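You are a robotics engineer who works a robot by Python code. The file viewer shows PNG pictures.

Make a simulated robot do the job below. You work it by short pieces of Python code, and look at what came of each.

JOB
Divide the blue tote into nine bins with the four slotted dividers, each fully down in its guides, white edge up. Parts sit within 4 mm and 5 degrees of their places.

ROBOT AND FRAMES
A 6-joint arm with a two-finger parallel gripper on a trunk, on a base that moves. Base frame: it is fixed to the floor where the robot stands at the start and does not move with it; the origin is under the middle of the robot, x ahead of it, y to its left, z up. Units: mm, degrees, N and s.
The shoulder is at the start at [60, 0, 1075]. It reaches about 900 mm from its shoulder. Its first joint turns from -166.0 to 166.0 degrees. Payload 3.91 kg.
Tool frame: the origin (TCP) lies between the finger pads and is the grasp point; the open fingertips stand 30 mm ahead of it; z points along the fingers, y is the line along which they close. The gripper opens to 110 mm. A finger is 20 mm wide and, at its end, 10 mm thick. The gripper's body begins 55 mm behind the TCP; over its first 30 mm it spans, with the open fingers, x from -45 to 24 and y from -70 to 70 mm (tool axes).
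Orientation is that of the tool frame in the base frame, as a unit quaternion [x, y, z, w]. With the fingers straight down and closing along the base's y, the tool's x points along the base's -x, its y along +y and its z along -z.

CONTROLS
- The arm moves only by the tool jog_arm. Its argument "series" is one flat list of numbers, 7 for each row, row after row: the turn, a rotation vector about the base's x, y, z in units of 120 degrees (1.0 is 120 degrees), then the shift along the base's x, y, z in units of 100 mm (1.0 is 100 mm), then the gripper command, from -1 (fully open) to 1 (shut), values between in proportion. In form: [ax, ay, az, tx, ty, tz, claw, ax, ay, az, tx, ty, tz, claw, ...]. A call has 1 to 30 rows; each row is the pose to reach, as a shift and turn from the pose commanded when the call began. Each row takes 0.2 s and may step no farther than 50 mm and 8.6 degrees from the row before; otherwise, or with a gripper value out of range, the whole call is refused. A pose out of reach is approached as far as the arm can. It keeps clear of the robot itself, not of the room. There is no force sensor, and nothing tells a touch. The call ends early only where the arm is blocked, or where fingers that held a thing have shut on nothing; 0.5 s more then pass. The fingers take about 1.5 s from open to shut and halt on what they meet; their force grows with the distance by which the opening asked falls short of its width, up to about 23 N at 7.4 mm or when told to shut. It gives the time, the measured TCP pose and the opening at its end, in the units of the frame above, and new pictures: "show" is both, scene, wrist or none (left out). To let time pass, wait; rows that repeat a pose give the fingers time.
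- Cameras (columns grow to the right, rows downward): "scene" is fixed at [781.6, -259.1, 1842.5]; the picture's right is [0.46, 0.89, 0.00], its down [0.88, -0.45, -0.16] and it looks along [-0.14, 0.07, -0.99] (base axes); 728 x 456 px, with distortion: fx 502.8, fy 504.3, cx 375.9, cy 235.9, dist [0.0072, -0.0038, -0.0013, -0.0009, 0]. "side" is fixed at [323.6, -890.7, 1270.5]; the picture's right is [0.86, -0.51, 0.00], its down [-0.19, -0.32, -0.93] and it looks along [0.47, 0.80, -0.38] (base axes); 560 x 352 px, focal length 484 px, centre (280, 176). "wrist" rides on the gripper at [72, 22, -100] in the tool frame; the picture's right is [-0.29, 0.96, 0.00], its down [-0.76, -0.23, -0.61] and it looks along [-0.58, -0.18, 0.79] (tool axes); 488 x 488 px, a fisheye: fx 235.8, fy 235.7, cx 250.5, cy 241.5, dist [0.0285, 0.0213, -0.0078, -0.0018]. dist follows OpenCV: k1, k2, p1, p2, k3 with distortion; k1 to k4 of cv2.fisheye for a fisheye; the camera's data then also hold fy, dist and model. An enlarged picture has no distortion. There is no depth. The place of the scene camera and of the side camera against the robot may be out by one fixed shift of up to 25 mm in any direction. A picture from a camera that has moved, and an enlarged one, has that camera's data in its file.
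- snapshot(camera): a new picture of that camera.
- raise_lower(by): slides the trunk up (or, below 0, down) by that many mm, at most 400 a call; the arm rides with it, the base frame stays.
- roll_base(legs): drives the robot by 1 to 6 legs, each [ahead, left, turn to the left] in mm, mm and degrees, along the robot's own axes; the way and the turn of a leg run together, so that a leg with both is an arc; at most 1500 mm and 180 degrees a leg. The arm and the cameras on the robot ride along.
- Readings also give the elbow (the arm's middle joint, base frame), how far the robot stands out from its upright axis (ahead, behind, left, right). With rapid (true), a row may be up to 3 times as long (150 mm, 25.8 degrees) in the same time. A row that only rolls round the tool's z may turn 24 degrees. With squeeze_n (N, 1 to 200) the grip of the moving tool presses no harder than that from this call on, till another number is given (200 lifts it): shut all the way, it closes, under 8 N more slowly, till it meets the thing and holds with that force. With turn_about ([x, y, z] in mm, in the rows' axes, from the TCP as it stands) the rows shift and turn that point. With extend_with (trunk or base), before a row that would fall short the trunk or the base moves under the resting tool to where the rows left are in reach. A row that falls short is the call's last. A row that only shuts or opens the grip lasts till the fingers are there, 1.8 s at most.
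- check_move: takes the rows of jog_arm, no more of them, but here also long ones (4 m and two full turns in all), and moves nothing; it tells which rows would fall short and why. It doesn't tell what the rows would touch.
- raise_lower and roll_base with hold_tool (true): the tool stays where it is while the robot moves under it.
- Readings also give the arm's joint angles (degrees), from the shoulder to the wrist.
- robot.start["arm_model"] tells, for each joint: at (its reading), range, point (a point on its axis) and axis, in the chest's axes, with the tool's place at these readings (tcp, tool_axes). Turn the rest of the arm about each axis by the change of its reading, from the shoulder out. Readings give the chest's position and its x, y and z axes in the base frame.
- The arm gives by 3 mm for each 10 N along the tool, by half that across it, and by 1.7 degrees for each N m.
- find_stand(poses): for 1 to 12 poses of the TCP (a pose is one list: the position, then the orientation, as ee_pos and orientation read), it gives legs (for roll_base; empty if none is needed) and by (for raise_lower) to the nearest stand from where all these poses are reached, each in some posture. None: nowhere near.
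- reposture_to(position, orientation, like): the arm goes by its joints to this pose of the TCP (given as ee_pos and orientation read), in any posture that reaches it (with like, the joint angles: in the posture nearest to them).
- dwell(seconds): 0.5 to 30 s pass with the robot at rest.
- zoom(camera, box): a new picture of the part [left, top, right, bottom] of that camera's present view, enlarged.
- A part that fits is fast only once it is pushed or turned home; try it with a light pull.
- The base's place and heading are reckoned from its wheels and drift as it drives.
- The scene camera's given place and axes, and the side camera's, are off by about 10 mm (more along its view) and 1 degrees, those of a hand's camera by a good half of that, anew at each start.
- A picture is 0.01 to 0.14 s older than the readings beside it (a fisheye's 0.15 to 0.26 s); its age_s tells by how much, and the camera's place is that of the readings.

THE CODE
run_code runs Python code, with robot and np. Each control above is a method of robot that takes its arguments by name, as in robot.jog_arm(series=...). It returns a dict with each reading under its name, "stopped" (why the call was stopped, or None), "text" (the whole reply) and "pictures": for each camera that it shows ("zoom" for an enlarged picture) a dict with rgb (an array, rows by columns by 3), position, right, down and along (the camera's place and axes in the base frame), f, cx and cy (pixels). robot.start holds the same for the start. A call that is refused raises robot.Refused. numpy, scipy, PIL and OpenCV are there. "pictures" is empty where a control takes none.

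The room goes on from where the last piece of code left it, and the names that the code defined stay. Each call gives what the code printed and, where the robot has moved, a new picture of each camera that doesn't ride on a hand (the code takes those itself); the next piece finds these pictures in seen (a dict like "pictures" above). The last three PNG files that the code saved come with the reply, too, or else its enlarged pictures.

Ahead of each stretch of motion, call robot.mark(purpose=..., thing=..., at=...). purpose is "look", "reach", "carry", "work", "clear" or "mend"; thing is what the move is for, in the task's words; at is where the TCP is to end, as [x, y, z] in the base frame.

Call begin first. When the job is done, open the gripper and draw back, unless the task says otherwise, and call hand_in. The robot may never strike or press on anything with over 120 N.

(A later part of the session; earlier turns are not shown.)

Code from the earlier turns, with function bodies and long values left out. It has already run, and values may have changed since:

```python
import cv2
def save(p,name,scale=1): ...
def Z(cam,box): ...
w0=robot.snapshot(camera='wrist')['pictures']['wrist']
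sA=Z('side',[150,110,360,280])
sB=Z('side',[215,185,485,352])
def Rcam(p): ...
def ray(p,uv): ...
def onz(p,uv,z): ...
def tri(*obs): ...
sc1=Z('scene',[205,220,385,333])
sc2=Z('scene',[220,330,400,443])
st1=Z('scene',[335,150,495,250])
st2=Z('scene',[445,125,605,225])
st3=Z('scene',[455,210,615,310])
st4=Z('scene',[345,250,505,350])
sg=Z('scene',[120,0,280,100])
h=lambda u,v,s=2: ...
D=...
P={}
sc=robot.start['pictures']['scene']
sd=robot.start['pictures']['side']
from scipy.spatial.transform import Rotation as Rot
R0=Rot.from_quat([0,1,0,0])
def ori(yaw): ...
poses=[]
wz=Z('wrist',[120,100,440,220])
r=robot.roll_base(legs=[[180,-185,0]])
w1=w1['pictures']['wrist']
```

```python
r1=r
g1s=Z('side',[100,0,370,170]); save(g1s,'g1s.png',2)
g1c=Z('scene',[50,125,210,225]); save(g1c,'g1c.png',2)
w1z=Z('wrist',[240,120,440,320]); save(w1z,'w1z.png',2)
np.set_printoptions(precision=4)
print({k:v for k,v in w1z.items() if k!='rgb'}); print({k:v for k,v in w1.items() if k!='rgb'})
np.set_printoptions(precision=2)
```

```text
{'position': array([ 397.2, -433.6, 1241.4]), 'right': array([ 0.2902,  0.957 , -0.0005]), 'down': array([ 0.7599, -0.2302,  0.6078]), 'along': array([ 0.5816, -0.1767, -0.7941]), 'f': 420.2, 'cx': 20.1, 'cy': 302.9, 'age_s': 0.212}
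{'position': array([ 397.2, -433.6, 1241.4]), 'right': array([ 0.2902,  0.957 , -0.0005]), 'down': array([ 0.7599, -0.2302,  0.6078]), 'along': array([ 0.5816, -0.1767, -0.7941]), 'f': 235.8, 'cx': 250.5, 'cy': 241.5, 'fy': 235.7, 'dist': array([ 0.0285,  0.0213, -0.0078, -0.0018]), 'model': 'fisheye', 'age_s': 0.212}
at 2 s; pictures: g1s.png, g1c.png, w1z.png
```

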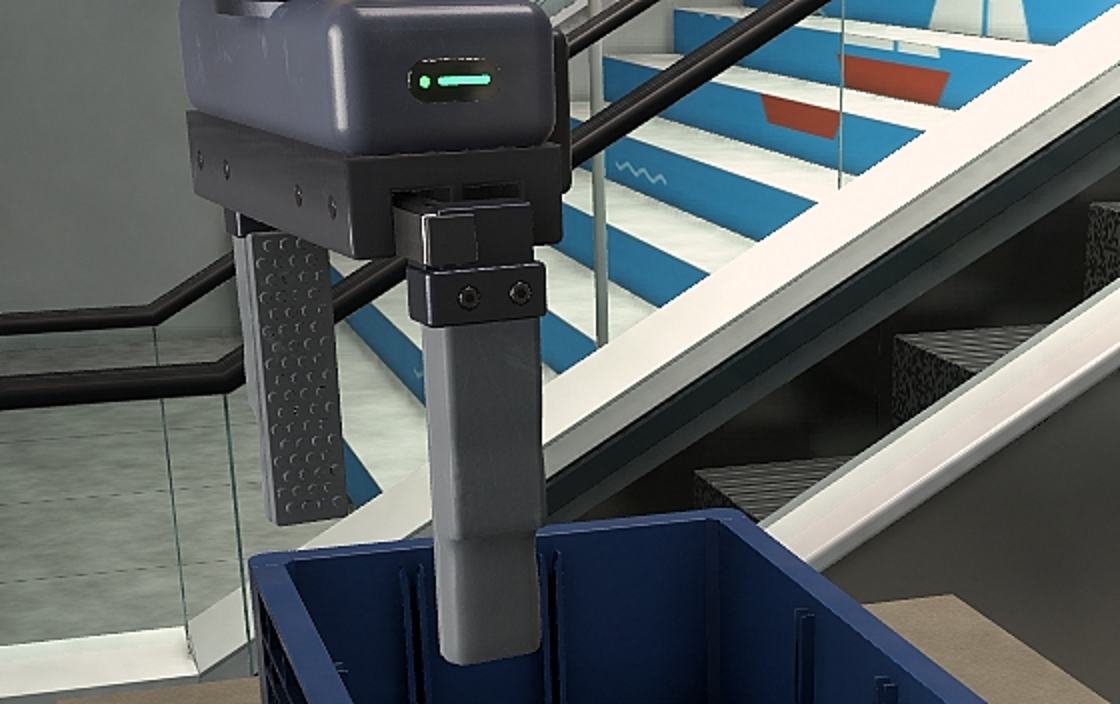

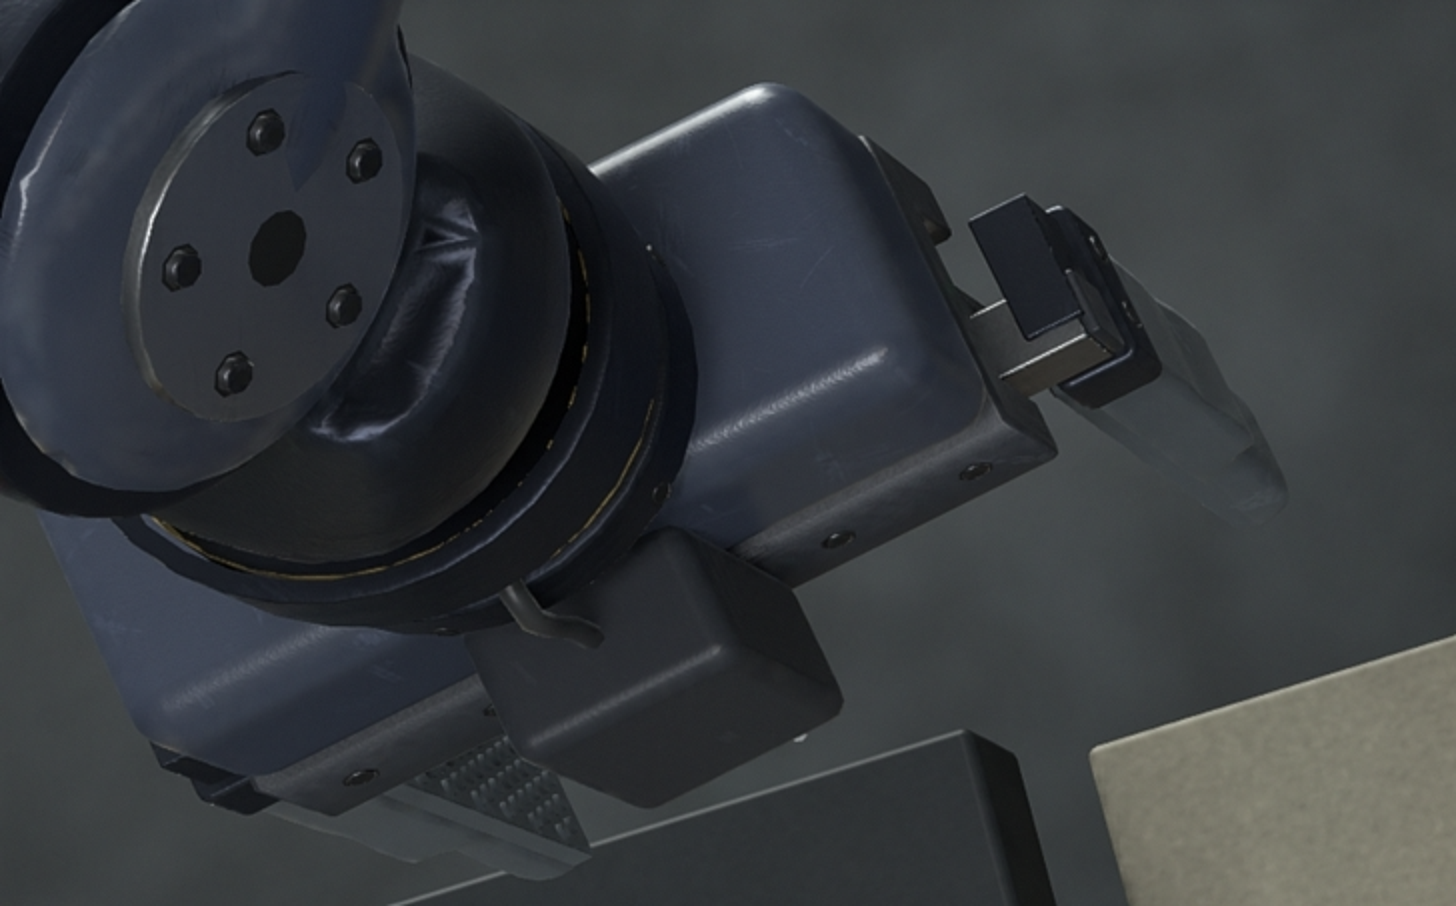

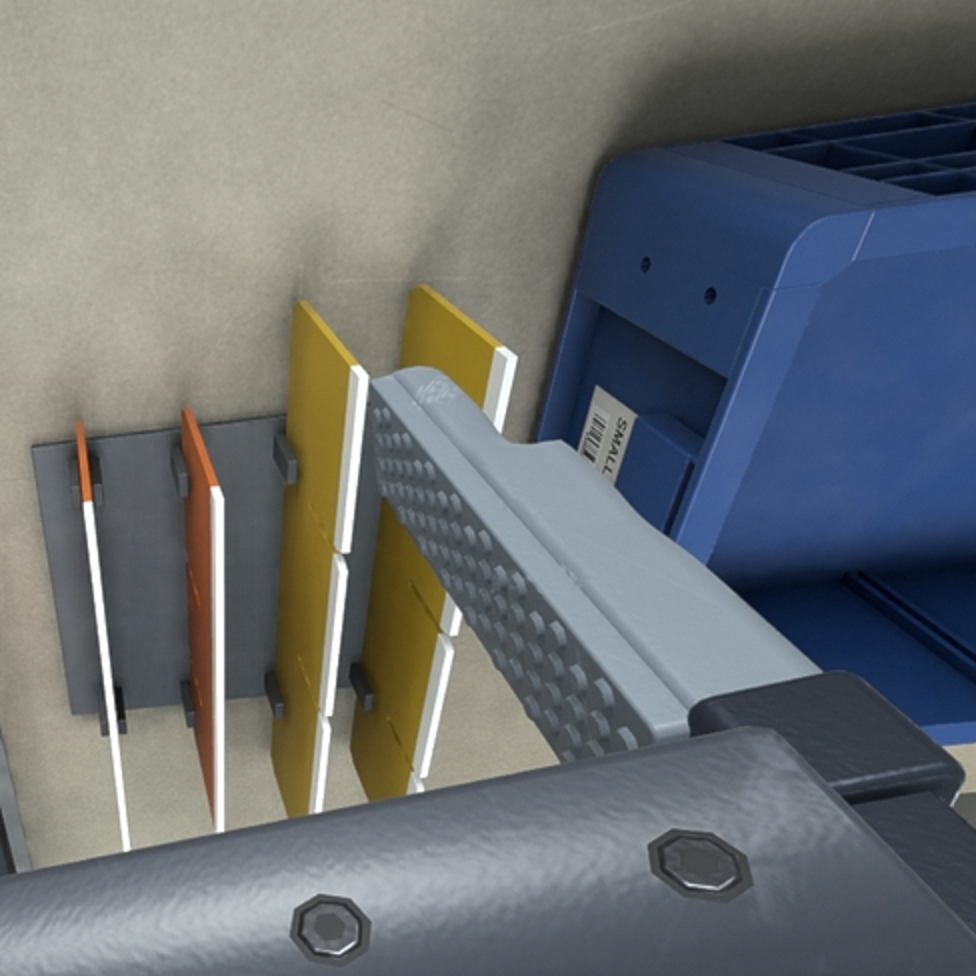

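```python
from scipy.optimize import least_squares
def orth(M):
    U,S,Vt=np.linalg.svd(M); return U@Vt
def camT(p): return orth(Rcam(p).T),np.array(p['position'],float)
Rt0=orth(np.array(robot.start['arm_model']['tool_axes']).T); pt0=np.array([292.3,-269.2,1140.7])
Rc0,pc0=camT(w0); Rm=Rt0.T@Rc0; pm=Rt0.T@(pc0-pt0)
def toolpose(w):
    Rc,pc=camT(w); R=Rc@Rm.T; return R,pc-R@pm
POSE={0:toolpose(w0),1:toolpose(w1)}
PR={} # name:(prior,sigma)
def par(n,v,s): 
    PR[n]=(np.atleast_1d(np.array(v,float)),np.atleast_1d(np.array(s,float))*np.ones(np.size(v)))
    X[n]=PR[n][0].copy()
X={}
par('shift',[0,0,0],15)
for c in('scene','side'): par(c+'_t',[0,0,0],10); par(c+'_r',[0,0,0],1.0)
par('wrist_t',[0,0,0],4); par('wrist_r',[0,0,0],0.6)
par('drift0',[0,0,0],[3,3,0.3])
rv=lambda r:cv2.Rodrigues(np.radians(np.array(r,float)))[0]
def Rz(a): a=np.radians(a); c,s=np.cos(a),np.sin(a); return np.array([[c,-s,0],[s,c,0],[0,0,1.]])
def tp(x,i):
    R,p=POSE[i]
    if i==0: d=x['drift0']; return Rz(d[2])@R,Rz(d[2])@p+[d[0],d[1],0]
    return R,p
FIX={'scene':camT(sc),'side':camT(sd)}
def campose(x,cam,i=None):
    if cam=='wrist':
        R,p=tp(x,i); return R@rv(x['wrist_r'])@Rm,p+R@(pm+x['wrist_t'])
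    R,p=FIX[cam]; return rv(x[cam+'_r'])@R,p+x['shift']+x[cam+'_t']
def proj(p,RT,W):
    q=(np.asarray(W,float)-RT[1])@RT[0]
    a=q[...,0]/q[...,2]; b=q[...,1]/q[...,2]; m=p.get('model')
    if m=='fisheye':
        r=np.hypot(a,b); t=np.arctan(r); k=p['dist']; s=t*(1+k[0]*t**2+k[1]*t**4+k[2]*t**6+k[3]*t**8)/np.maximum(r,1e-9); a=a*s;b=b*s
    elif m=='radial':
        k=p['dist']; r2=a*a+b*b; s=1+k[0]*r2+k[1]*r2*r2; a,b=a*s+2*k[2]*a*b+k[3]*(r2+2*a*a),b*s+k[2]*(r2+2*b*b)+2*k[3]*a*b
    return np.stack([p['f']*a+p['cx'],(p.get('fy') or p['f'])*b+p['cy']],-1)
# shapes
par('tote',[731,-40,-9.2],[50,50,5]); par('zr',940,50)
par('ta',129,10);par('tb',179,10);par('tw',18,5);par('tc',7,3)
par('gu',[-50,30],20);par('gv',[-82,25],20);par('gz',-8,6);par('gh',5.6,2);par('gd',8,3);par('fz',-130,30)
par('Ly',178,10);par('Lo',128,10);par('th',2.1,1);par('zt',920,50);par('Hc',99,10);par('H',107,10);par('ch',7,4)
par('sy',[-82,25],20);par('so',[-50,30],20)
for d,(x_,y_,a_) in dict(Y1=(761,-331,170.8),Y2=(751,-389,-9.2),O1=(740,-447,170.8),O2=(730,-506,-9.2)).items(): par(d,[x_,y_+15,a_],[50,50,5])
par('scr',[24,35,52,-62],[3,10,10,10]); par('tip',[10,30],[0.7,0.5])
def T(f,name='tote'): return lambda x:Rz(x[name][2])@np.array(f(x),float)+[x[name][0],x[name][1],x['zr'][0]]
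def Dv(d,f): return lambda x:Rz(x[d][2])@np.array(f(x),float)+[x[d][0],x[d][1],x['zt'][0]]
def G(i,f): 
    def g(x):
        R,p=tp(x,i); return R@np.array(f(x),float)+p
    return g
Ln=lambda x,d:x['Ly' if d[0]=='Y' else 'Lo'][0]
flip=lambda d:-1 if d in('Y1','O1') else 1
# e: -1 near/+1 far ; s: -1 right face, +1 left face, 0 middle
def top(d,e,s=0): return Dv(d,lambda x:[flip(d)*e*Ln(x,d),flip(d)*s*x['th'][0],0])
def low(d,e,s=0): return Dv(d,lambda x:[flip(d)*e*Ln(x,d),flip(d)*s*x['th'][0],-x['Hc'][0]])
def slot(d,k): return Dv(d,lambda x:[x['sy'][k],0,0])
def seam(su,sv,wall,outer,name='tote'):
    if wall=='long': return T(lambda x:[su*(x['ta'][0]+outer*x['tw'][0]),sv*(x['tb'][0]-x['tc'][0]),0],name)
    return T(lambda x:[su*(x['ta'][0]-x['tc'][0]),sv*(x['tb'][0]+outer*x['tw'][0]),0],name)
def ribU(k,s,sv,tipf,name='tote'): return T(lambda x:[x['gu'][k]+s*x['gh'][0],sv*(x['tb'][0]-tipf*x['gd'][0]),x['gz'][0]],name)
def ribV(k,s,su,tipf,name='tote'): return T(lambda x:[su*(x['ta'][0]-tipf*x['gd'][0]),x['gv'][k]+s*x['gh'][0],x['gz'][0]],name)
def screw(i,sx,k): return G(i,lambda x:[sx*x['scr'][0],np.sign(k)*x['scr'][abs(k)],x['scr'][3]])
def tip(i,sx,sy,gap): return G(i,lambda x:[sx*x['tip'][0],sy*gap/2,x['tip'][1]])
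OBS=[]
def ob(p,cam,i,uv,f,sg=1.0,s=2,tag=''): OBS.append((p,cam,i,np.array(uv,float)/s,f,sg,tag))
def obs(p,cam,i,L,sg=1.0,s=2,tag=''):
    for uv,f in L: ob(p,cam,i,uv,f,sg,s,tag)
obs(sc1,'scene',None,[((820,94),top('Y1',-1)),((571,173),top('Y2',-1)),((380,463),top('O1',-1)),((125,545),top('O2',-1)),((1019,732),slot('Y1',1)),((690,565),slot('Y2',0)),((651,230),low('Y2',-1,1)),((480,492),low('O1',-1,1)),((249,566),low('O2',-1,1))],tag='sc1')
obs(sc2,'scene',None,[((1175,746),top('Y1',1)),((914,837),top('Y2',1)),((583,695),top('O1',1)),((318,786),top('O2',1)),((1046,322),slot('Y1',0)),((710,149),slot('Y2',1)),((415,692),low('O2',1,1)),((652,611),low('O1',1,1)),((950,740),low('Y2',1,1))],tag='sc2')
obs(sB,'side',None,[((62,196),top('Y1',-1)),((106,273),top('Y2',-1)),((304,335),top('O1',-1)),((375,436),top('O2',-1)),((871,61),top('Y1',1)),((960,119),top('Y2',1)),((950,207),top('O1',1)),((1061,288),top('O2',1)),((119,515),low('Y2',-1,-1)),((1024,530),low('O2',1,-1))],tag='sB')
obs(st1,'scene',None,[((155,353),seam(-1,-1,'long',1)),((181,433),seam(-1,-1,'long',0)),((162,473),seam(-1,-1,'short',0)),((77,497),seam(-1,-1,'short',1)),((572,327),ribV(0,-1,-1,0)),((583,360),ribV(0,-1,-1,1)),((623,311),ribV(0,1,-1,0)),((634,344),ribV(0,1,-1,1)),((1073,169),ribV(1,-1,-1,0)),((1085,203),ribV(1,-1,-1,1)),((1124,152),ribV(1,1,-1,0)),((1135,185),ribV(1,1,-1,1)),((290,746),ribU(0,-1,-1,1)),((306,794),ribU(0,1,-1,1))],tag='st1')
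obs(st2,'scene',None,[((750,77),seam(-1,1,'long',1)),((780,154),seam(-1,1,'long',0)),((820,173),seam(-1,1,'short',0)),((900,147),seam(-1,1,'short',1)),((872,464),ribU(0,-1,1,1)),((905,455),ribU(0,-1,1,0)),((891,514),ribU(0,1,1,1)),((924,505),ribU(0,1,1,0))],tag='st2')
obs(st3,'scene',None,[((1187,657),seam(1,1,'long',1)),((1155,572),seam(1,1,'long',0)),((1171,532),seam(1,1,'short',0)),((1254,505),seam(1,1,'short',1)),((924,62),ribU(1,-1,1,1)),((957,52),ribU(1,-1,1,0)),((943,114),ribU(1,1,1,1)),((977,104),ribU(1,1,1,0)),((402,777),ribV(1,-1,1,1)),((413,812),ribV(1,-1,1,0)),((454,760),ribV(1,1,1,1)),((465,795),ribV(1,1,1,0))],tag='st3')
obs(st4,'scene',None,[((526,853),seam(1,-1,'long',1)),((498,764),seam(1,-1,'long',0)),((456,742),seam(1,-1,'short',0)),((369,772),seam(1,-1,'short',1)),((326,222),ribU(1,-1,-1,1)),((342,275),ribU(1,1,-1,1)),((883,589),ribV(0,-1,1,1)),((894,624),ribV(0,-1,1,0)),((936,571),ribV(0,1,1,1)),((947,607),ribV(0,1,1,0))],tag='st4')
obs(sA,'side',None,[((351,373),seam(-1,-1,'short',1)),((905,291),seam(1,-1,'short',1)),((625,64),seam(1,1,'short',0)),((319,113),ribU(0,-1,1,1)),((340,111),ribU(0,1,1,1)),((459,99),ribU(1,-1,1,1)),((478,97),ribU(1,1,1,1))],tag='sA')
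obs(sg,'scene',None,[((419,259),screw(0,-1,-2)),((549,198),screw(0,-1,-1)),((863,51),screw(0,-1,1))],tag='sg')
obs(g1c,'scene',None,[((361,777),screw(1,-1,-2)),((838,539),screw(1,-1,1)),((975,471),screw(1,-1,2))],tag='g1c')
obs(g1c,'scene',None,[((592,855),tip(1,-1,-1,110))],2,tag='g1c'); obs(sg,'scene',None,[((553,537),tip(0,-1,-1,110)),((1161,247),tip(0,-1,1,110))],2,tag='sg')
obs(g1s,'side',None,[((200,158),screw(1,1,2)),((227,169),screw(1,1,1)),((299,195),screw(1,1,-1)),((333,207),screw(1,1,-2)),((278,526),tip(1,1,1,110)),((348,517),tip(1,-1,1,110))],tag='g1s')
obs(w1,'wrist',1,[((203,705),screw(1,1,-2)),((295,702),screw(1,1,-1)),((328,463),tip(1,1,-1,110))],1.5,tag='w1')
obs(w1z,'wrist',1,[((331,929),screw(1,1,1)),((701,864),screw(1,1,2))],3,tag='w1z')
obs(w1z,'wrist',1,[((371,380),tip(1,1,1,110)),((88,502),top('O2',-1)),((219,489),top('O1',-1)),((364,373),top('Y2',-1)),((513,355),top('Y1',-1)),((874,211),seam(-1,-1,'long',1)),((853,261),seam(-1,-1,'long',0)),((772,290),seam(-1,-1,'short',1))],tag='w1z')
EXTRA=[]
def resid(x,ob_=None):
    out=[];cache={}
    for p,cam,i,uv,f,sg_,tag in (OBS if ob_ is None else ob_):
        if (cam,i) not in cache: cache[cam,i]=campose(x,cam,i)
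        out.append((proj(p,cache[cam,i],f(x))-uv)/sg_)
    return out
def solve(names=None,verbose=True,thr=2.5):
    global SD,COV,IDX
    names=names or list(PR); idx={};n=0
    for k in names: idx[k]=slice(n,n+len(X[k])); n+=len(X[k])
    def un(v):
        x=dict(X); x.update({k:v[s] for k,s in idx.items()}); return x
    def F(v):
        x=un(v); return np.concatenate(resid(x)+[np.atleast_1d(e(x)) for e in EXTRA]+[(x[k]-PR[k][0])/PR[k][1] for k in names])
    s=least_squares(F,np.concatenate([X[k] for k in names]),loss='soft_l1',f_scale=1.5,x_scale='jac',max_nfev=40)
    X.update(un(s.x)); COV=np.linalg.inv(s.jac.T@s.jac); IDX=idx; sdv=np.sqrt(np.diag(COV)); SD={k:sdv[i] for k,i in idx.items()}
    R_=resid(X); print('rms',np.sqrt(np.mean(np.square(R_))))
    for o,e in zip(OBS,R_):
        if np.abs(e).max()>thr: print('  out',o[6],o[3]*2,e)
    if verbose:
        for k in (names if verbose is True else verbose): print(k,X[k],'+-',SD[k])
import time; t_=time.time(); solve(); print(time.time()-t_,pm,POSE[1])
```

```text
rms 0.5948889521352588
shift [-4.16  2.25 -9.85] +- [7.31 6.52 7.9 ]
scene_t [ -4.68   2.05 -15.58] +- [7.41 6.76 8.13]
scene_r [ 0.5  -0.07 -1.15] +- [0.13 0.1  0.16]
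side_t [-9.59 -0.45 -1.38] +- [7.49 6.78 7.78]
side_r [-0.3  -0.09  0.28] +- [0.1  0.1  0.16]
wrist_t [2.88 2.38 9.88] +- [0.62 0.33 1.1 ]
wrist_r [-0.01 -0.82  0.58] +- [0.14 0.2  0.23]
drift0 [-0.31  1.84 -0.17] +- [1.45 1.67 0.21]
tote [725.69 -32.23 -10.41] +- [1.83 2.24 0.16]
zr [918.87] +- [1.86]
ta [128.33] +- [0.71]
tb [178.65] +- [1.]
tw [18.01] +- [0.21]
tc [5.94] +- [0.17]
gu [-57.66  23.73] +- [0.38 0.23]
gv [-83.82  25.12] +- [0.51 0.24]
gz [-10.91] +- [0.51]
gh [5.53] +- [0.09]
gd [7.53] +- [0.16]
fz [-130.] +- [30.]
Ly [177.41] +- [0.95]
Lo [127.18] +- [0.69]
th [1.37] +- [0.38]
zt [900.19] +- [1.77]
Hc [100.06] +- [0.94]
H [107.] +- [10.]
ch [7.] +- [4.]
sy [-83.55  24.78] +- [0.58 0.38]
so [-50.  30.] +- [20. 20.]
Y1 [ 752.   -317.68  169.63] +- [1.58 1.   0.18]
Y2 [ 741.41 -376.15  -10.38] +- [1.5  0.86 0.17]
O1 [ 730.36 -434.63  169.64] +- [1.43 0.85 0.19]
O2 [ 719.67 -493.32  -10.37] +- [1.37 0.94 0.18]
scr [ 23.41  25.1   45.66 -62.76] +- [0.37 0.2  0.27 1.01]
tip [ 9.36 30.74] +- [0.31 0.83]
3.440100908279419 [  71.09   19.7  -100.71] (array([[-1.,  0.,  0.],
       [ 0.,  1., -0.],
       [-0., -0., -1.]]), array([ 468.37, -453.46, 1140.78]))
at 2 s; pictures: none, as the robot has not moved
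```

```python
par('sz',-55,10)
def oslot(d,k,s): return Dv(d,lambda x:[x['so'][k],flip(d)*s*x['th'][0],x['sz'][0]])
obs(sc1,'scene',None,[((280,840),oslot('O2',0,1))],tag='sc1')
obs(sc2,'scene',None,[((254,290),oslot('O2',1,1)),((443,15),oslot('O1',1,1)),((540,348),oslot('O1',0,1))],tag='sc2')
obs(sB,'side',None,[((573,541),oslot('O2',0,-1)),((789,490),oslot('O2',1,-1))],tag='sB')
solve(verbose=['so','sz','gu','sy','gv','Y1'])
CMD={'p':POSE[1][1].copy(),'R':Rot.from_matrix(POSE[1][0]),'g':-1.0}
claw=lambda gap:1-2*gap/110
def plan(pts,R1=None,g1=None,vmax=42,wmax=7.8,blend=40,rot_span=(0,1),g_span=(0,1),nmin=2):
    """rows along a polyline with rounded corners, eased at both ends"""
    P_=[CMD['p']]+[np.array(q,float) for q in pts]; C=[P_[0]]
    for a,b,c in zip(P_,P_[1:],P_[2:]):
        d=min(blend,np.linalg.norm(b-a)/2,np.linalg.norm(c-b)/2)
        A=b+(a-b)/np.linalg.norm(a-b)*d; B=b+(c-b)/np.linalg.norm(c-b)*d
        C+=[(1-t)**2*A+2*t*(1-t)*b+t*t*B for t in np.linspace(0,1,12)]
    C.append(P_[-1]); C=np.array(C); S=np.r_[0,np.cumsum(np.linalg.norm(np.diff(C,axis=0),axis=1)+1e-9)]
    s=np.linspace(0,1,600); Q=np.stack([np.interp(s*S[-1],S,C[:,k]) for k in range(3)],1)
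    w=np.zeros(3) if R1 is None else (R1*CMD['R'].inv()).as_rotvec(degrees=True) if not isinstance(R1,np.ndarray) else R1
    fr=np.clip((s-rot_span[0])/(rot_span[1]-rot_span[0]),0,1)
    if rot_span!=(0,1): fr=fr*fr*(3-2*fr)
    cost=np.r_[0,np.cumsum(np.maximum(np.linalg.norm(np.diff(Q,axis=0),axis=1)/vmax,np.diff(fr)*np.linalg.norm(w)/wmax)+1e-9)]
    n=nmin
    while True:
        v=np.minimum(1,np.minimum(np.arange(1,n+1),np.arange(n,0,-1))/2.5)
        if v.sum()>=cost[-1]: break
        n+=1
    sk=np.interp(np.cumsum(v)/v.sum()*cost[-1],cost,s); rows=[]
    g1=CMD['g'] if g1 is None else g1
    for t in sk:
        q=np.array([np.interp(t,s,Q[:,k]) for k in range(3)]); f=np.interp(t,s,fr)
        g=CMD['g']+(g1-CMD['g'])*np.clip((t-g_span[0])/(g_span[1]-g_span[0]),0,1)
        rows.append(list(w*f/120)+list((q-CMD['p'])/100)+[g])
    return np.array(rows)
def run(rows,**kw):
    r=robot.jog_arm(series=[float(v) for v in np.ravel(rows)],**kw)
    L=np.array(rows)[-1]; CMD['p']=CMD['p']+L[3:6]*100; CMD['R']=Rot.from_rotvec(L[:3]*120,degrees=True)*CMD['R']; CMD['g']=float(L[6])
    print(len(rows),'rows',{k:r[k] for k in('stopped','t','ee_pos','finger_gap','joint angles','chest position')},'cmd',CMD['p'])
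    if r['stopped']: print(r['text'])
    return r
def yawof(R): R=R if isinstance(R,np.ndarray) else R.as_matrix(); return np.degrees(np.arctan2(-R[1,0],-R[0,0]))
W={}
def look():
    w=robot.snapshot(camera='wrist')['pictures']['wrist']; i=max(POSE)+1; POSE[i]=toolpose(w); W[i]=w
    print('pose',i,POSE[i][1],'yaw %.2f'%yawof(POSE[i][0]),'lean',np.degrees(POSE[i][0][:2,2])); return i
robot.mark(purpose='reach',thing='first long (yellow) slotted divider',at=[752,-318,888])
rows=plan([[752,-317.7,1020],[752,-317.7,965]],ori(-10.38),claw(36),blend=60)
print(robot.check_move(series=[float(v) for v in rows.ravel()])['text'])
r=run(rows); i=look(); save(W[i],'w.png',2)
```

```text
rms 0.5341544982962552
so [-56.8   23.34] +- [0.44 0.37]
sz [-55.41] +- [0.74]
gu [-57.53  23.65] +- [0.36 0.22]
sy [-83.24  24.63] +- [0.55 0.38]
gv [-83.84  24.91] +- [0.49 0.23]
Y1 [ 750.72 -317.15  169.62] +- [1.48 0.97 0.18]
every row is in reach
11 rows {'stopped': None, 't': 5.1, 'ee_pos': [753.7, -318.3, 965.5], 'finger_gap': 36.1, 'joint angles': [14.5, 46.6, 0.0, 69.7, -0.1, 63.6, -4.3], 'chest position': [177.6, -184.5, 1075.9]} cmd [ 752.  -317.7  965. ]
pose 2 [ 752.27 -318.94  964.33] yaw -10.40 lean [ 0.06 -0.13]
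at 5 s; pictures: scene, side, w.png
```

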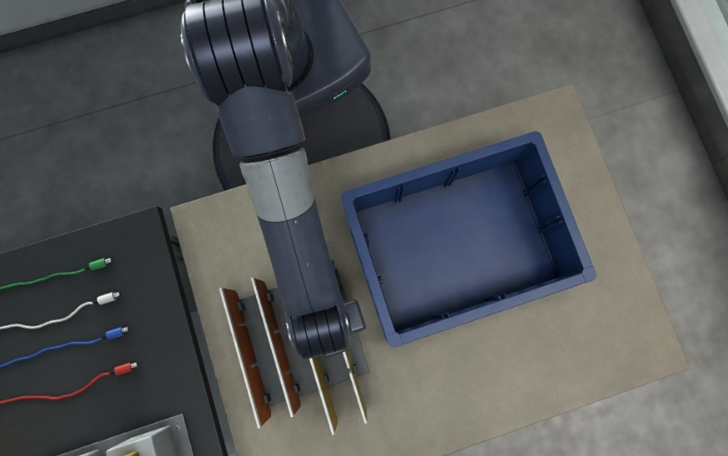

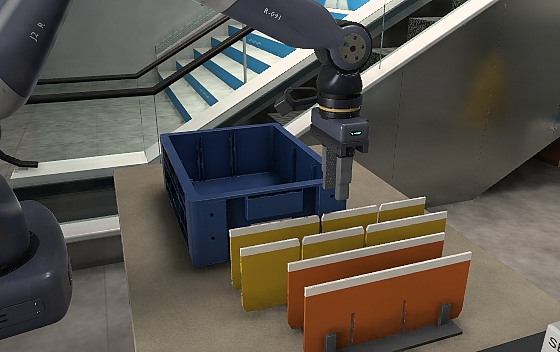

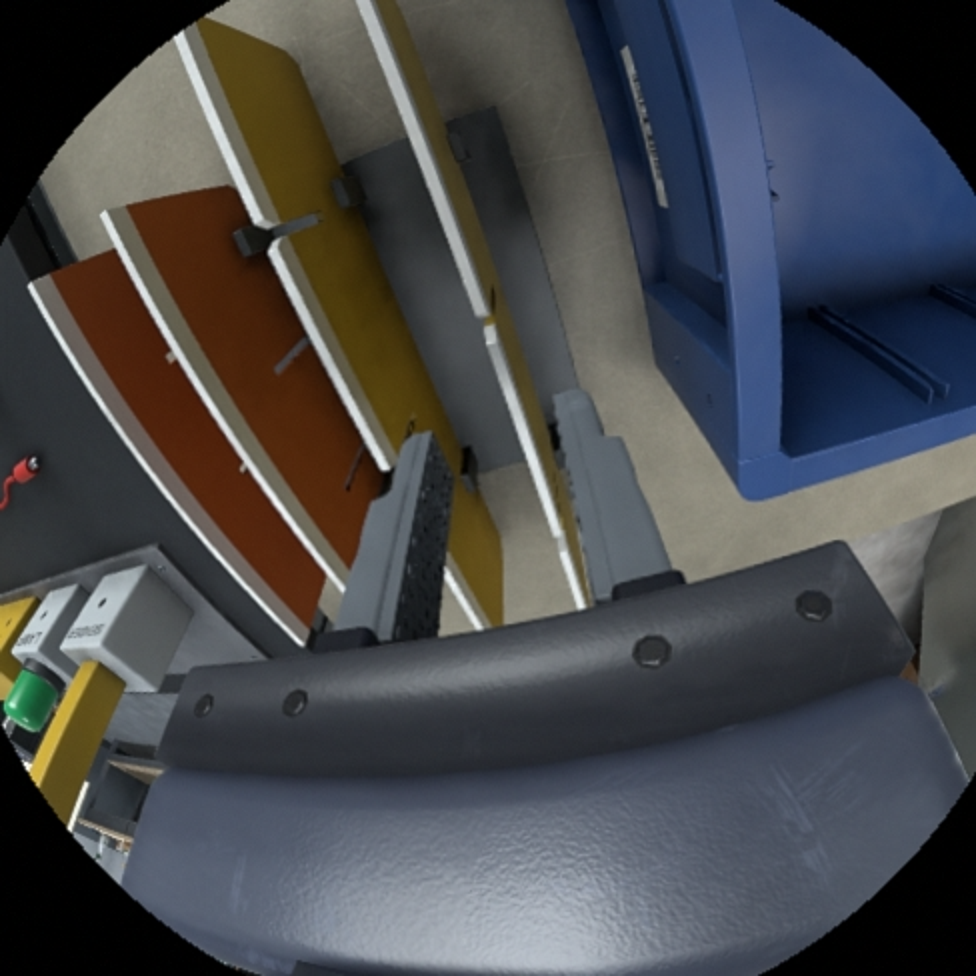

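```python
w2a=Z('wrist',[180,140,340,300]); save(w2a,'w2a.png',2)
w2b=Z('wrist',[350,130,480,260]); save(w2b,'w2b.png',2)
g2s=Z('side',[255,110,445,230]); save(g2s,'g2s.png',2)
for p in (w2a,w2b): print({k:v for k,v in p.items() if k!='rgb'})
```

```text
{'position': array([ 685.8, -286.5, 1064.9]), 'right': array([ 0.46,  0.89, -0.  ]), 'down': array([ 0.71, -0.36,  0.61]), 'along': array([ 0.54, -0.28, -0.79]), 'f': 652.5, 'cx': 212.8, 'cy': 313.4, 'age_s': 0.235}
{'position': array([ 685.8, -286.5, 1064.9]), 'right': array([ 0.46,  0.89, -0.  ]), 'down': array([ 0.71, -0.36,  0.61]), 'along': array([ 0.54, -0.28, -0.79]), 'f': 453.6, 'cx': -202.9, 'cy': 386.6, 'age_s': 0.235}
at 5 s; pictures: w2a.png, w2b.png, g2s.png
```

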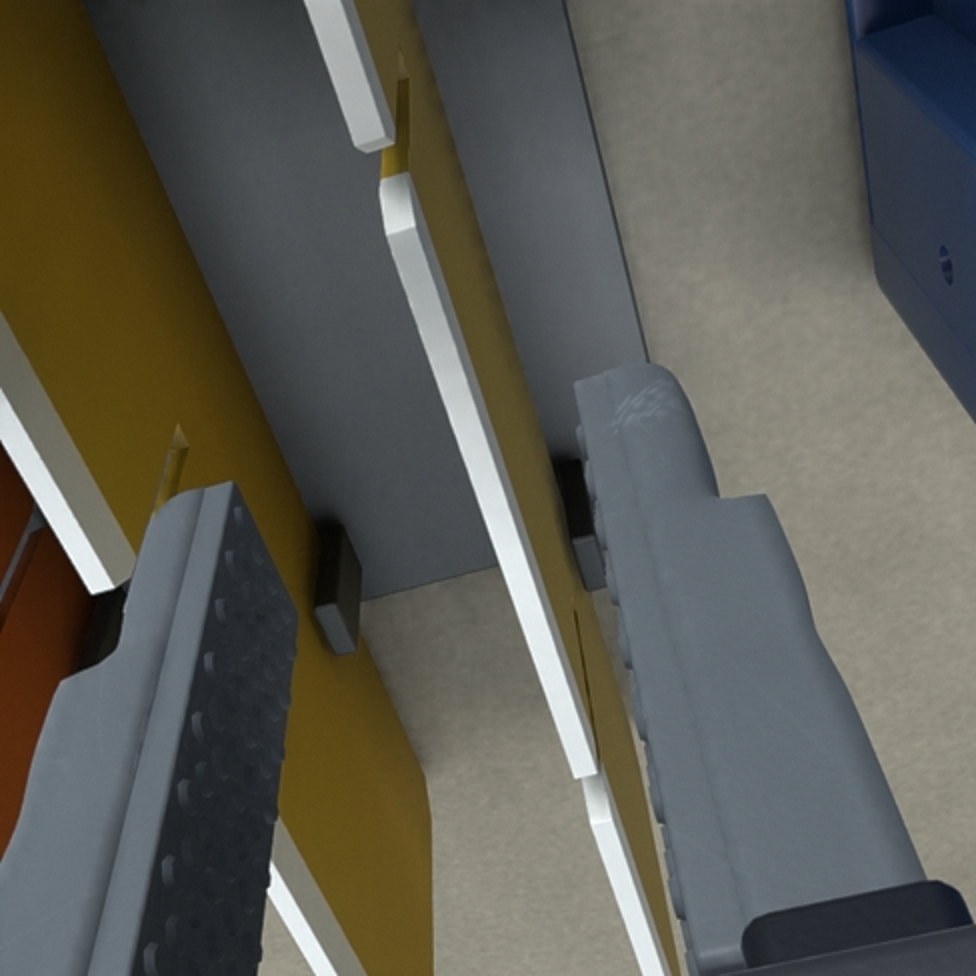

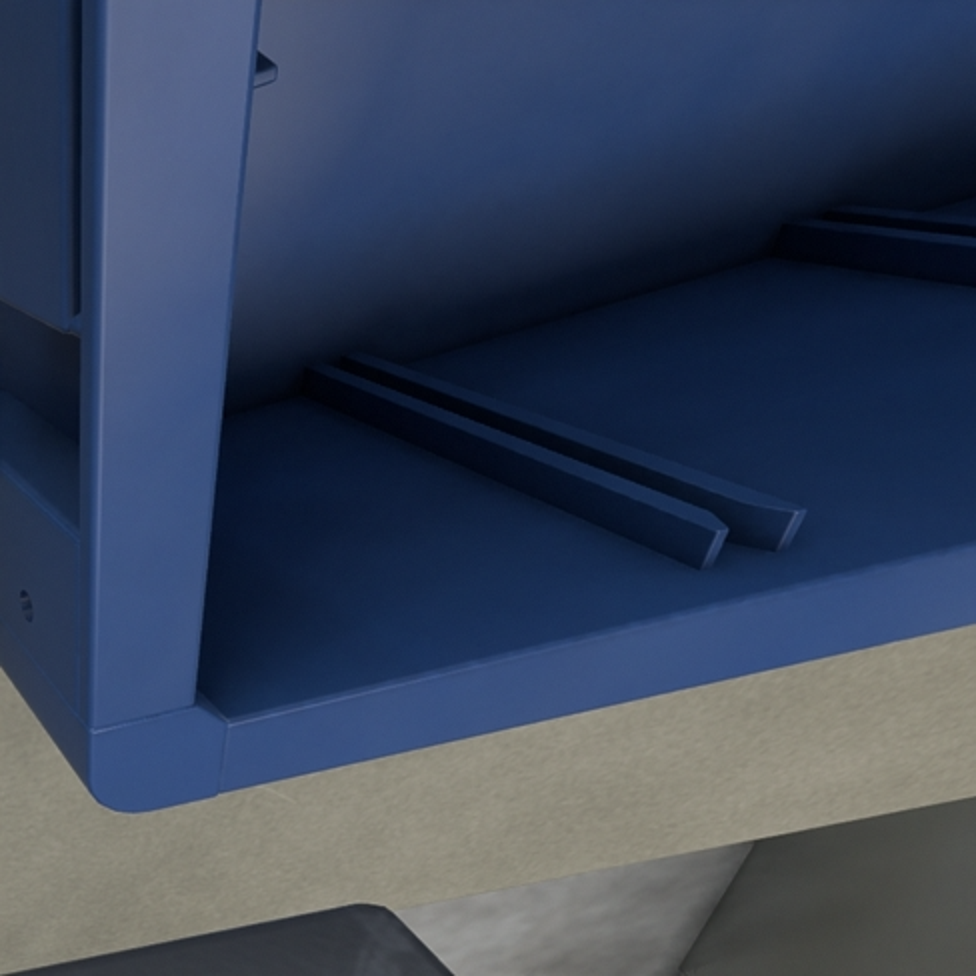

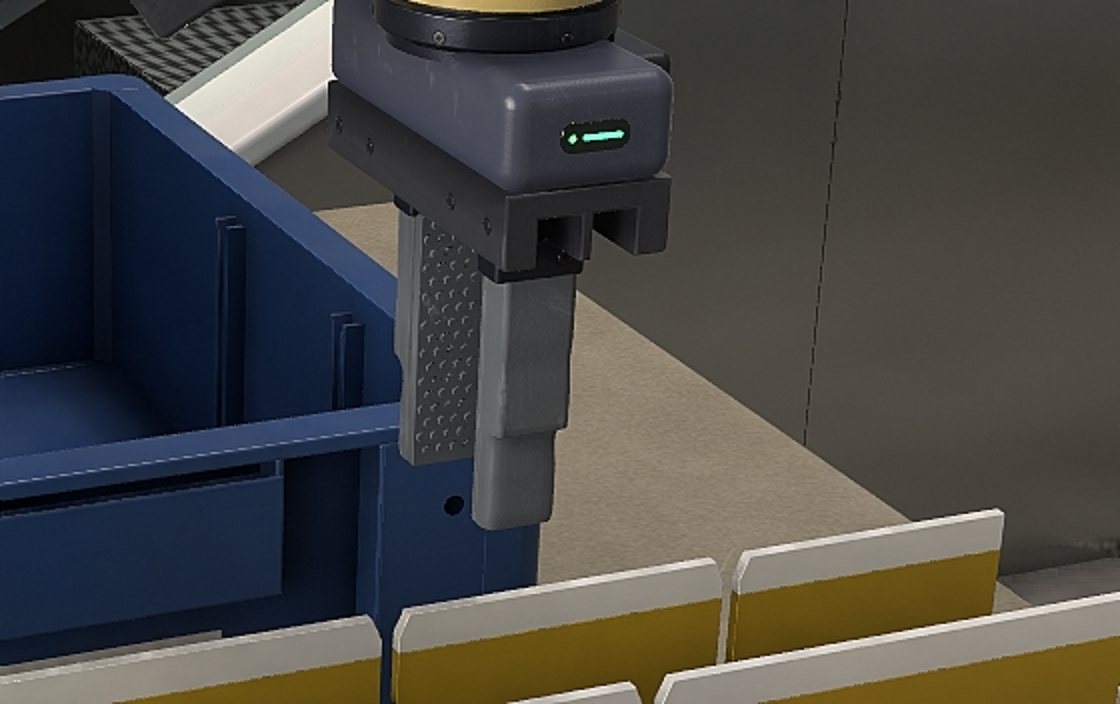

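```python
par('sm',6,3)  # half width of slot mouth
def mouth(d,k,e,s): return Dv(d,lambda x:[x['sy'][k]+flip(d)*e*x['sm'][0],flip(d)*s*x['th'][0],0])
def ribVb(k,s,su,name='tote'): return T(lambda x:[su*(x['ta'][0]-x['gd'][0]),x['gv'][k]+s*x['gb'][0],x['fz'][0]],name)
def ribUb(k,s,sv,name='tote'): return T(lambda x:[x['gu'][k]+s*x['gb'][0],sv*(x['tb'][0]-x['gd'][0]),x['fz'][0]],name)
par('gb',4.7,2)
obs(w2a,'wrist',2,[((233,482),tip(2,1,-1,36)),((298,614),tip(2,-1,-1,36)),((574,382),tip(2,1,1,36))],2,tag='w2a')
obs(w2a,'wrist',2,[((355,146),mouth('Y1',1,-1,-1)),((386,137),mouth('Y1',1,-1,1)),((386,236),mouth('Y1',1,1,-1)),((415,227),mouth('Y1',1,1,1)),((574,778),mouth('Y1',0,-1,-1)),((594,774),mouth('Y1',0,-1,1)),((590,825),mouth('Y1',0,1,-1)),((609,820),mouth('Y1',0,1,1)),((92,595),mouth('Y2',1,-1,-1)),((115,588),mouth('Y2',1,-1,1)),((425,778),low('Y2',1,1))],tag='w2a')
obs(w2b,'wrist',2,[((93,730),seam(1,-1,'short',1)),((196,704),seam(1,-1,'short',0)),((228,724),seam(1,-1,'long',0)),((219,793),seam(1,-1,'long',1)),((722,531),ribV(0,-1,1,1)),((706,568),ribV(0,-1,1,0)),((801,511),ribV(0,1,1,1)),((782,549),ribV(0,1,1,0)),((312,365),ribVb(0,-1,1)),((351,355),ribVb(0,1,1))],tag='w2b')
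obs(st1,'scene',None,[((557,482),ribVb(0,-1,-1)),((595,470),ribVb(0,1,-1)),((1006,339),ribVb(1,-1,-1)),((1044,327),ribVb(1,1,-1))],tag='st1')
obs(g2s,'side',None,[((340,124),screw(2,1,2)),((371,146),screw(2,1,1)),((451,201),screw(2,1,-1)),((487,225),screw(2,1,-2)),((413,465),tip(2,1,1,36)),((1001,509),top('Y1',1)),((367,617),mouth('Y1',1,-1,0)),((405,610),mouth('Y1',1,1,0)),((712,559),mouth('Y1',0,-1,0)),((745,552),mouth('Y1',0,1,0))],tag='g2s')
obs(W[2],'wrist',2,[((31,286),top('O2',-1)),((105,213),top('O1',-1))],tag='w2')
solve()
```

```text
rms 1.262687839293716
  out w1z [ 88. 502.] [0.42 5.17]
  out w1z [219. 489.] [0.25 4.09]
  out w2a [425. 778.] [ 2.76 17.5 ]
shift [-10.57  -0.56 -12.28] +- [6.85 6.43 7.09]
scene_t [ 1.04  0.71 -7.34] +- [6.87 6.48 7.09]
scene_r [ 0.82 -0.31 -1.44] +- [0.08 0.07 0.06]
side_t [-5.65 -0.96  1.81] +- [6.87 6.48 7.08]
side_r [-0.2   0.01  0.07] +- [0.07 0.05 0.07]
wrist_t [2.13 3.   8.85] +- [0.35 0.23 0.65]
wrist_r [-0.34 -0.24  1.21] +- [0.08 0.11 0.08]
drift0 [-0.35  3.54 -0.18] +- [1.11 1.25 0.21]
tote [729.69 -28.79 -10.67] +- [0.45 0.52 0.06]
zr [917.4] +- [0.74]
ta [129.39] +- [0.19]
tb [180.48] +- [0.27]
tw [18.23] +- [0.17]
tc [5.92] +- [0.15]
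gu [-58.18  23.92] +- [0.22 0.19]
gv [-84.85  25.13] +- [0.19 0.18]
gz [-10.5] +- [0.3]
gh [5.61] +- [0.07]
gd [7.57] +- [0.13]
fz [-124.26] +- [0.71]
Ly [178.86] +- [0.26]
Lo [128.1] +- [0.21]
th [1.84] +- [0.09]
zt [897.83] +- [0.68]
Hc [101.49] +- [0.69]
H [107.] +- [10.]
ch [7.] +- [4.]
sy [-84.59  25.03] +- [0.31 0.22]
so [-57.51  23.63] +- [0.34 0.35]
Y1 [ 754.8  -317.24  169.26] +- [0.34 0.23 0.09]
Y2 [ 743.86 -375.93  -10.74] +- [0.34 0.28 0.09]
O1 [ 732.59 -434.8   169.31] +- [0.37 0.33 0.11]
O2 [ 721.55 -493.83  -10.68] +- [0.37 0.35 0.11]
scr [ 23.05  25.17  45.79 -63.54] +- [0.28 0.16 0.18 0.62]
tip [ 9.56 29.91] +- [0.21 0.5 ]
sz [-56.28] +- [0.61]
sm [5.73] +- [0.11]
gb [4.7] +- [0.2]
at 5 s; pictures: none, as the robot has not moved
```

```python
def drop(tag,*uvs):
    global OBS
    OBS[:]=[o for o in OBS if not(o[6]==tag and (not uvs or any(np.allclose(o[3]*2,u) for u in uvs)))]
drop('w1z',(88,502),(219,489)); drop('w2a',(425,778))
def bot(d,e,s=0): return Dv(d,lambda x:[flip(d)*e*(Ln(x,d)-x['ch'][0]),flip(d)*s*x['th'][0],-x['H'][0]])
obs(w2a,'wrist',2,[((425,778),bot('Y2',1,1)),((431,820),low('Y2',1,1))],3,tag='w2a')
obs(sB,'side',None,[((133,538),bot('Y2',-1,-1)),((1008,561),bot('O2',1,-1)),((319,609),bot('O1',-1,-1)),((90,447),bot('Y1',-1,-1))],1.5,tag='sB')
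solve()
R,p=POSE[2]; print('Y1 centre in tool',R.T@(np.r_[X['Y1'][:2],X['zt']]-p))
```

```text
rms 0.6261981484932615
shift [-10.55  -0.55 -12.13] +- [6.83 6.43 7.1 ]
scene_t [ 0.84  0.72 -7.39] +- [6.84 6.49 7.1 ]
scene_r [ 0.82 -0.31 -1.44] +- [0.08 0.07 0.06]
side_t [-5.4  -0.97  1.9 ] +- [6.84 6.48 7.08]
side_r [-0.21  0.04  0.08] +- [0.07 0.04 0.06]
wrist_t [1.57 3.02 8.55] +- [0.33 0.23 0.64]
wrist_r [-0.36  0.03  1.28] +- [0.08 0.1  0.08]
drift0 [-0.35  3.5  -0.18] +- [1.12 1.24 0.21]
tote [729.59 -28.74 -10.67] +- [0.45 0.53 0.06]
zr [917.08] +- [0.73]
ta [129.48] +- [0.19]
tb [180.56] +- [0.27]
tw [18.23] +- [0.17]
tc [5.92] +- [0.15]
gu [-58.22  23.92] +- [0.22 0.19]
gv [-84.9   25.13] +- [0.18 0.18]
gz [-10.46] +- [0.3]
gh [5.61] +- [0.07]
gd [7.59] +- [0.14]
fz [-124.26] +- [0.69]
Ly [178.95] +- [0.26]
Lo [128.03] +- [0.21]
th [1.87] +- [0.09]
zt [897.7] +- [0.67]
Hc [100.62] +- [0.59]
H [112.27] +- [0.72]
ch [5.85] +- [0.63]
sy [-84.48  24.91] +- [0.3  0.21]
so [-57.53  23.61] +- [0.35 0.35]
Y1 [ 754.55 -317.24  169.26] +- [0.34 0.23 0.09]
Y2 [ 743.8  -375.96  -10.71] +- [0.34 0.28 0.09]
O1 [ 732.54 -434.83  169.3 ] +- [0.37 0.33 0.12]
O2 [ 721.5  -493.89  -10.71] +- [0.38 0.36 0.11]
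scr [ 22.92  25.14  45.76 -63.63] +- [0.27 0.16 0.18 0.61]
tip [ 9.54 29.91] +- [0.21 0.5 ]
sz [-56.04] +- [0.61]
sm [5.75] +- [0.1]
gb [4.69] +- [0.19]
Y1 centre in tool [-1.84  2.21 66.63]
at 5 s; pictures: none, as the robot has not moved
```

```python
def aim(i,p,yaw):
    """command that puts the measured tool at p,yaw, given the offset seen at pose i"""
    R,q=POSE[i]; return CMD['p']+np.array(p,float)-q, Rot.from_euler('z',yaw-yawof(R),degrees=True)*CMD['R']
pc,Rc=aim(2,[754.55,-317.24,886],-10.73)
robot.mark(purpose='reach',thing='first long (yellow) slotted divider',at=[754.5,-317.2,886])
rows=plan([pc],Rc,vmax=30)
last=rows[-1].copy(); last[6]=1
r=run(np.vstack([rows,last])); i=look(); save(W[i],'w.png',2)
g3s=Z('side',[215,150,485,320]); save(g3s,'g3s.png',2)
g3c=Z('scene',[220,330,400,443]); save(g3c,'g3c.png',2)
```

```text
6 rows {'stopped': None, 't': 7.4, 'ee_pos': [754.8, -317.8, 888.4], 'finger_gap': 3.3, 'joint angles': [14.3, 54.3, 0.0, 71.2, -0.1, 54.7, -3.7], 'chest position': [177.7, -184.4, 1075.9]} cmd [ 754.28 -316.    886.67]
pose 3 [ 754.64 -316.13  887.62] yaw -10.69 lean [-0.2  -0.11]
at 7 s; pictures: scene, side, w.png, g3s.png, g3c.png
```

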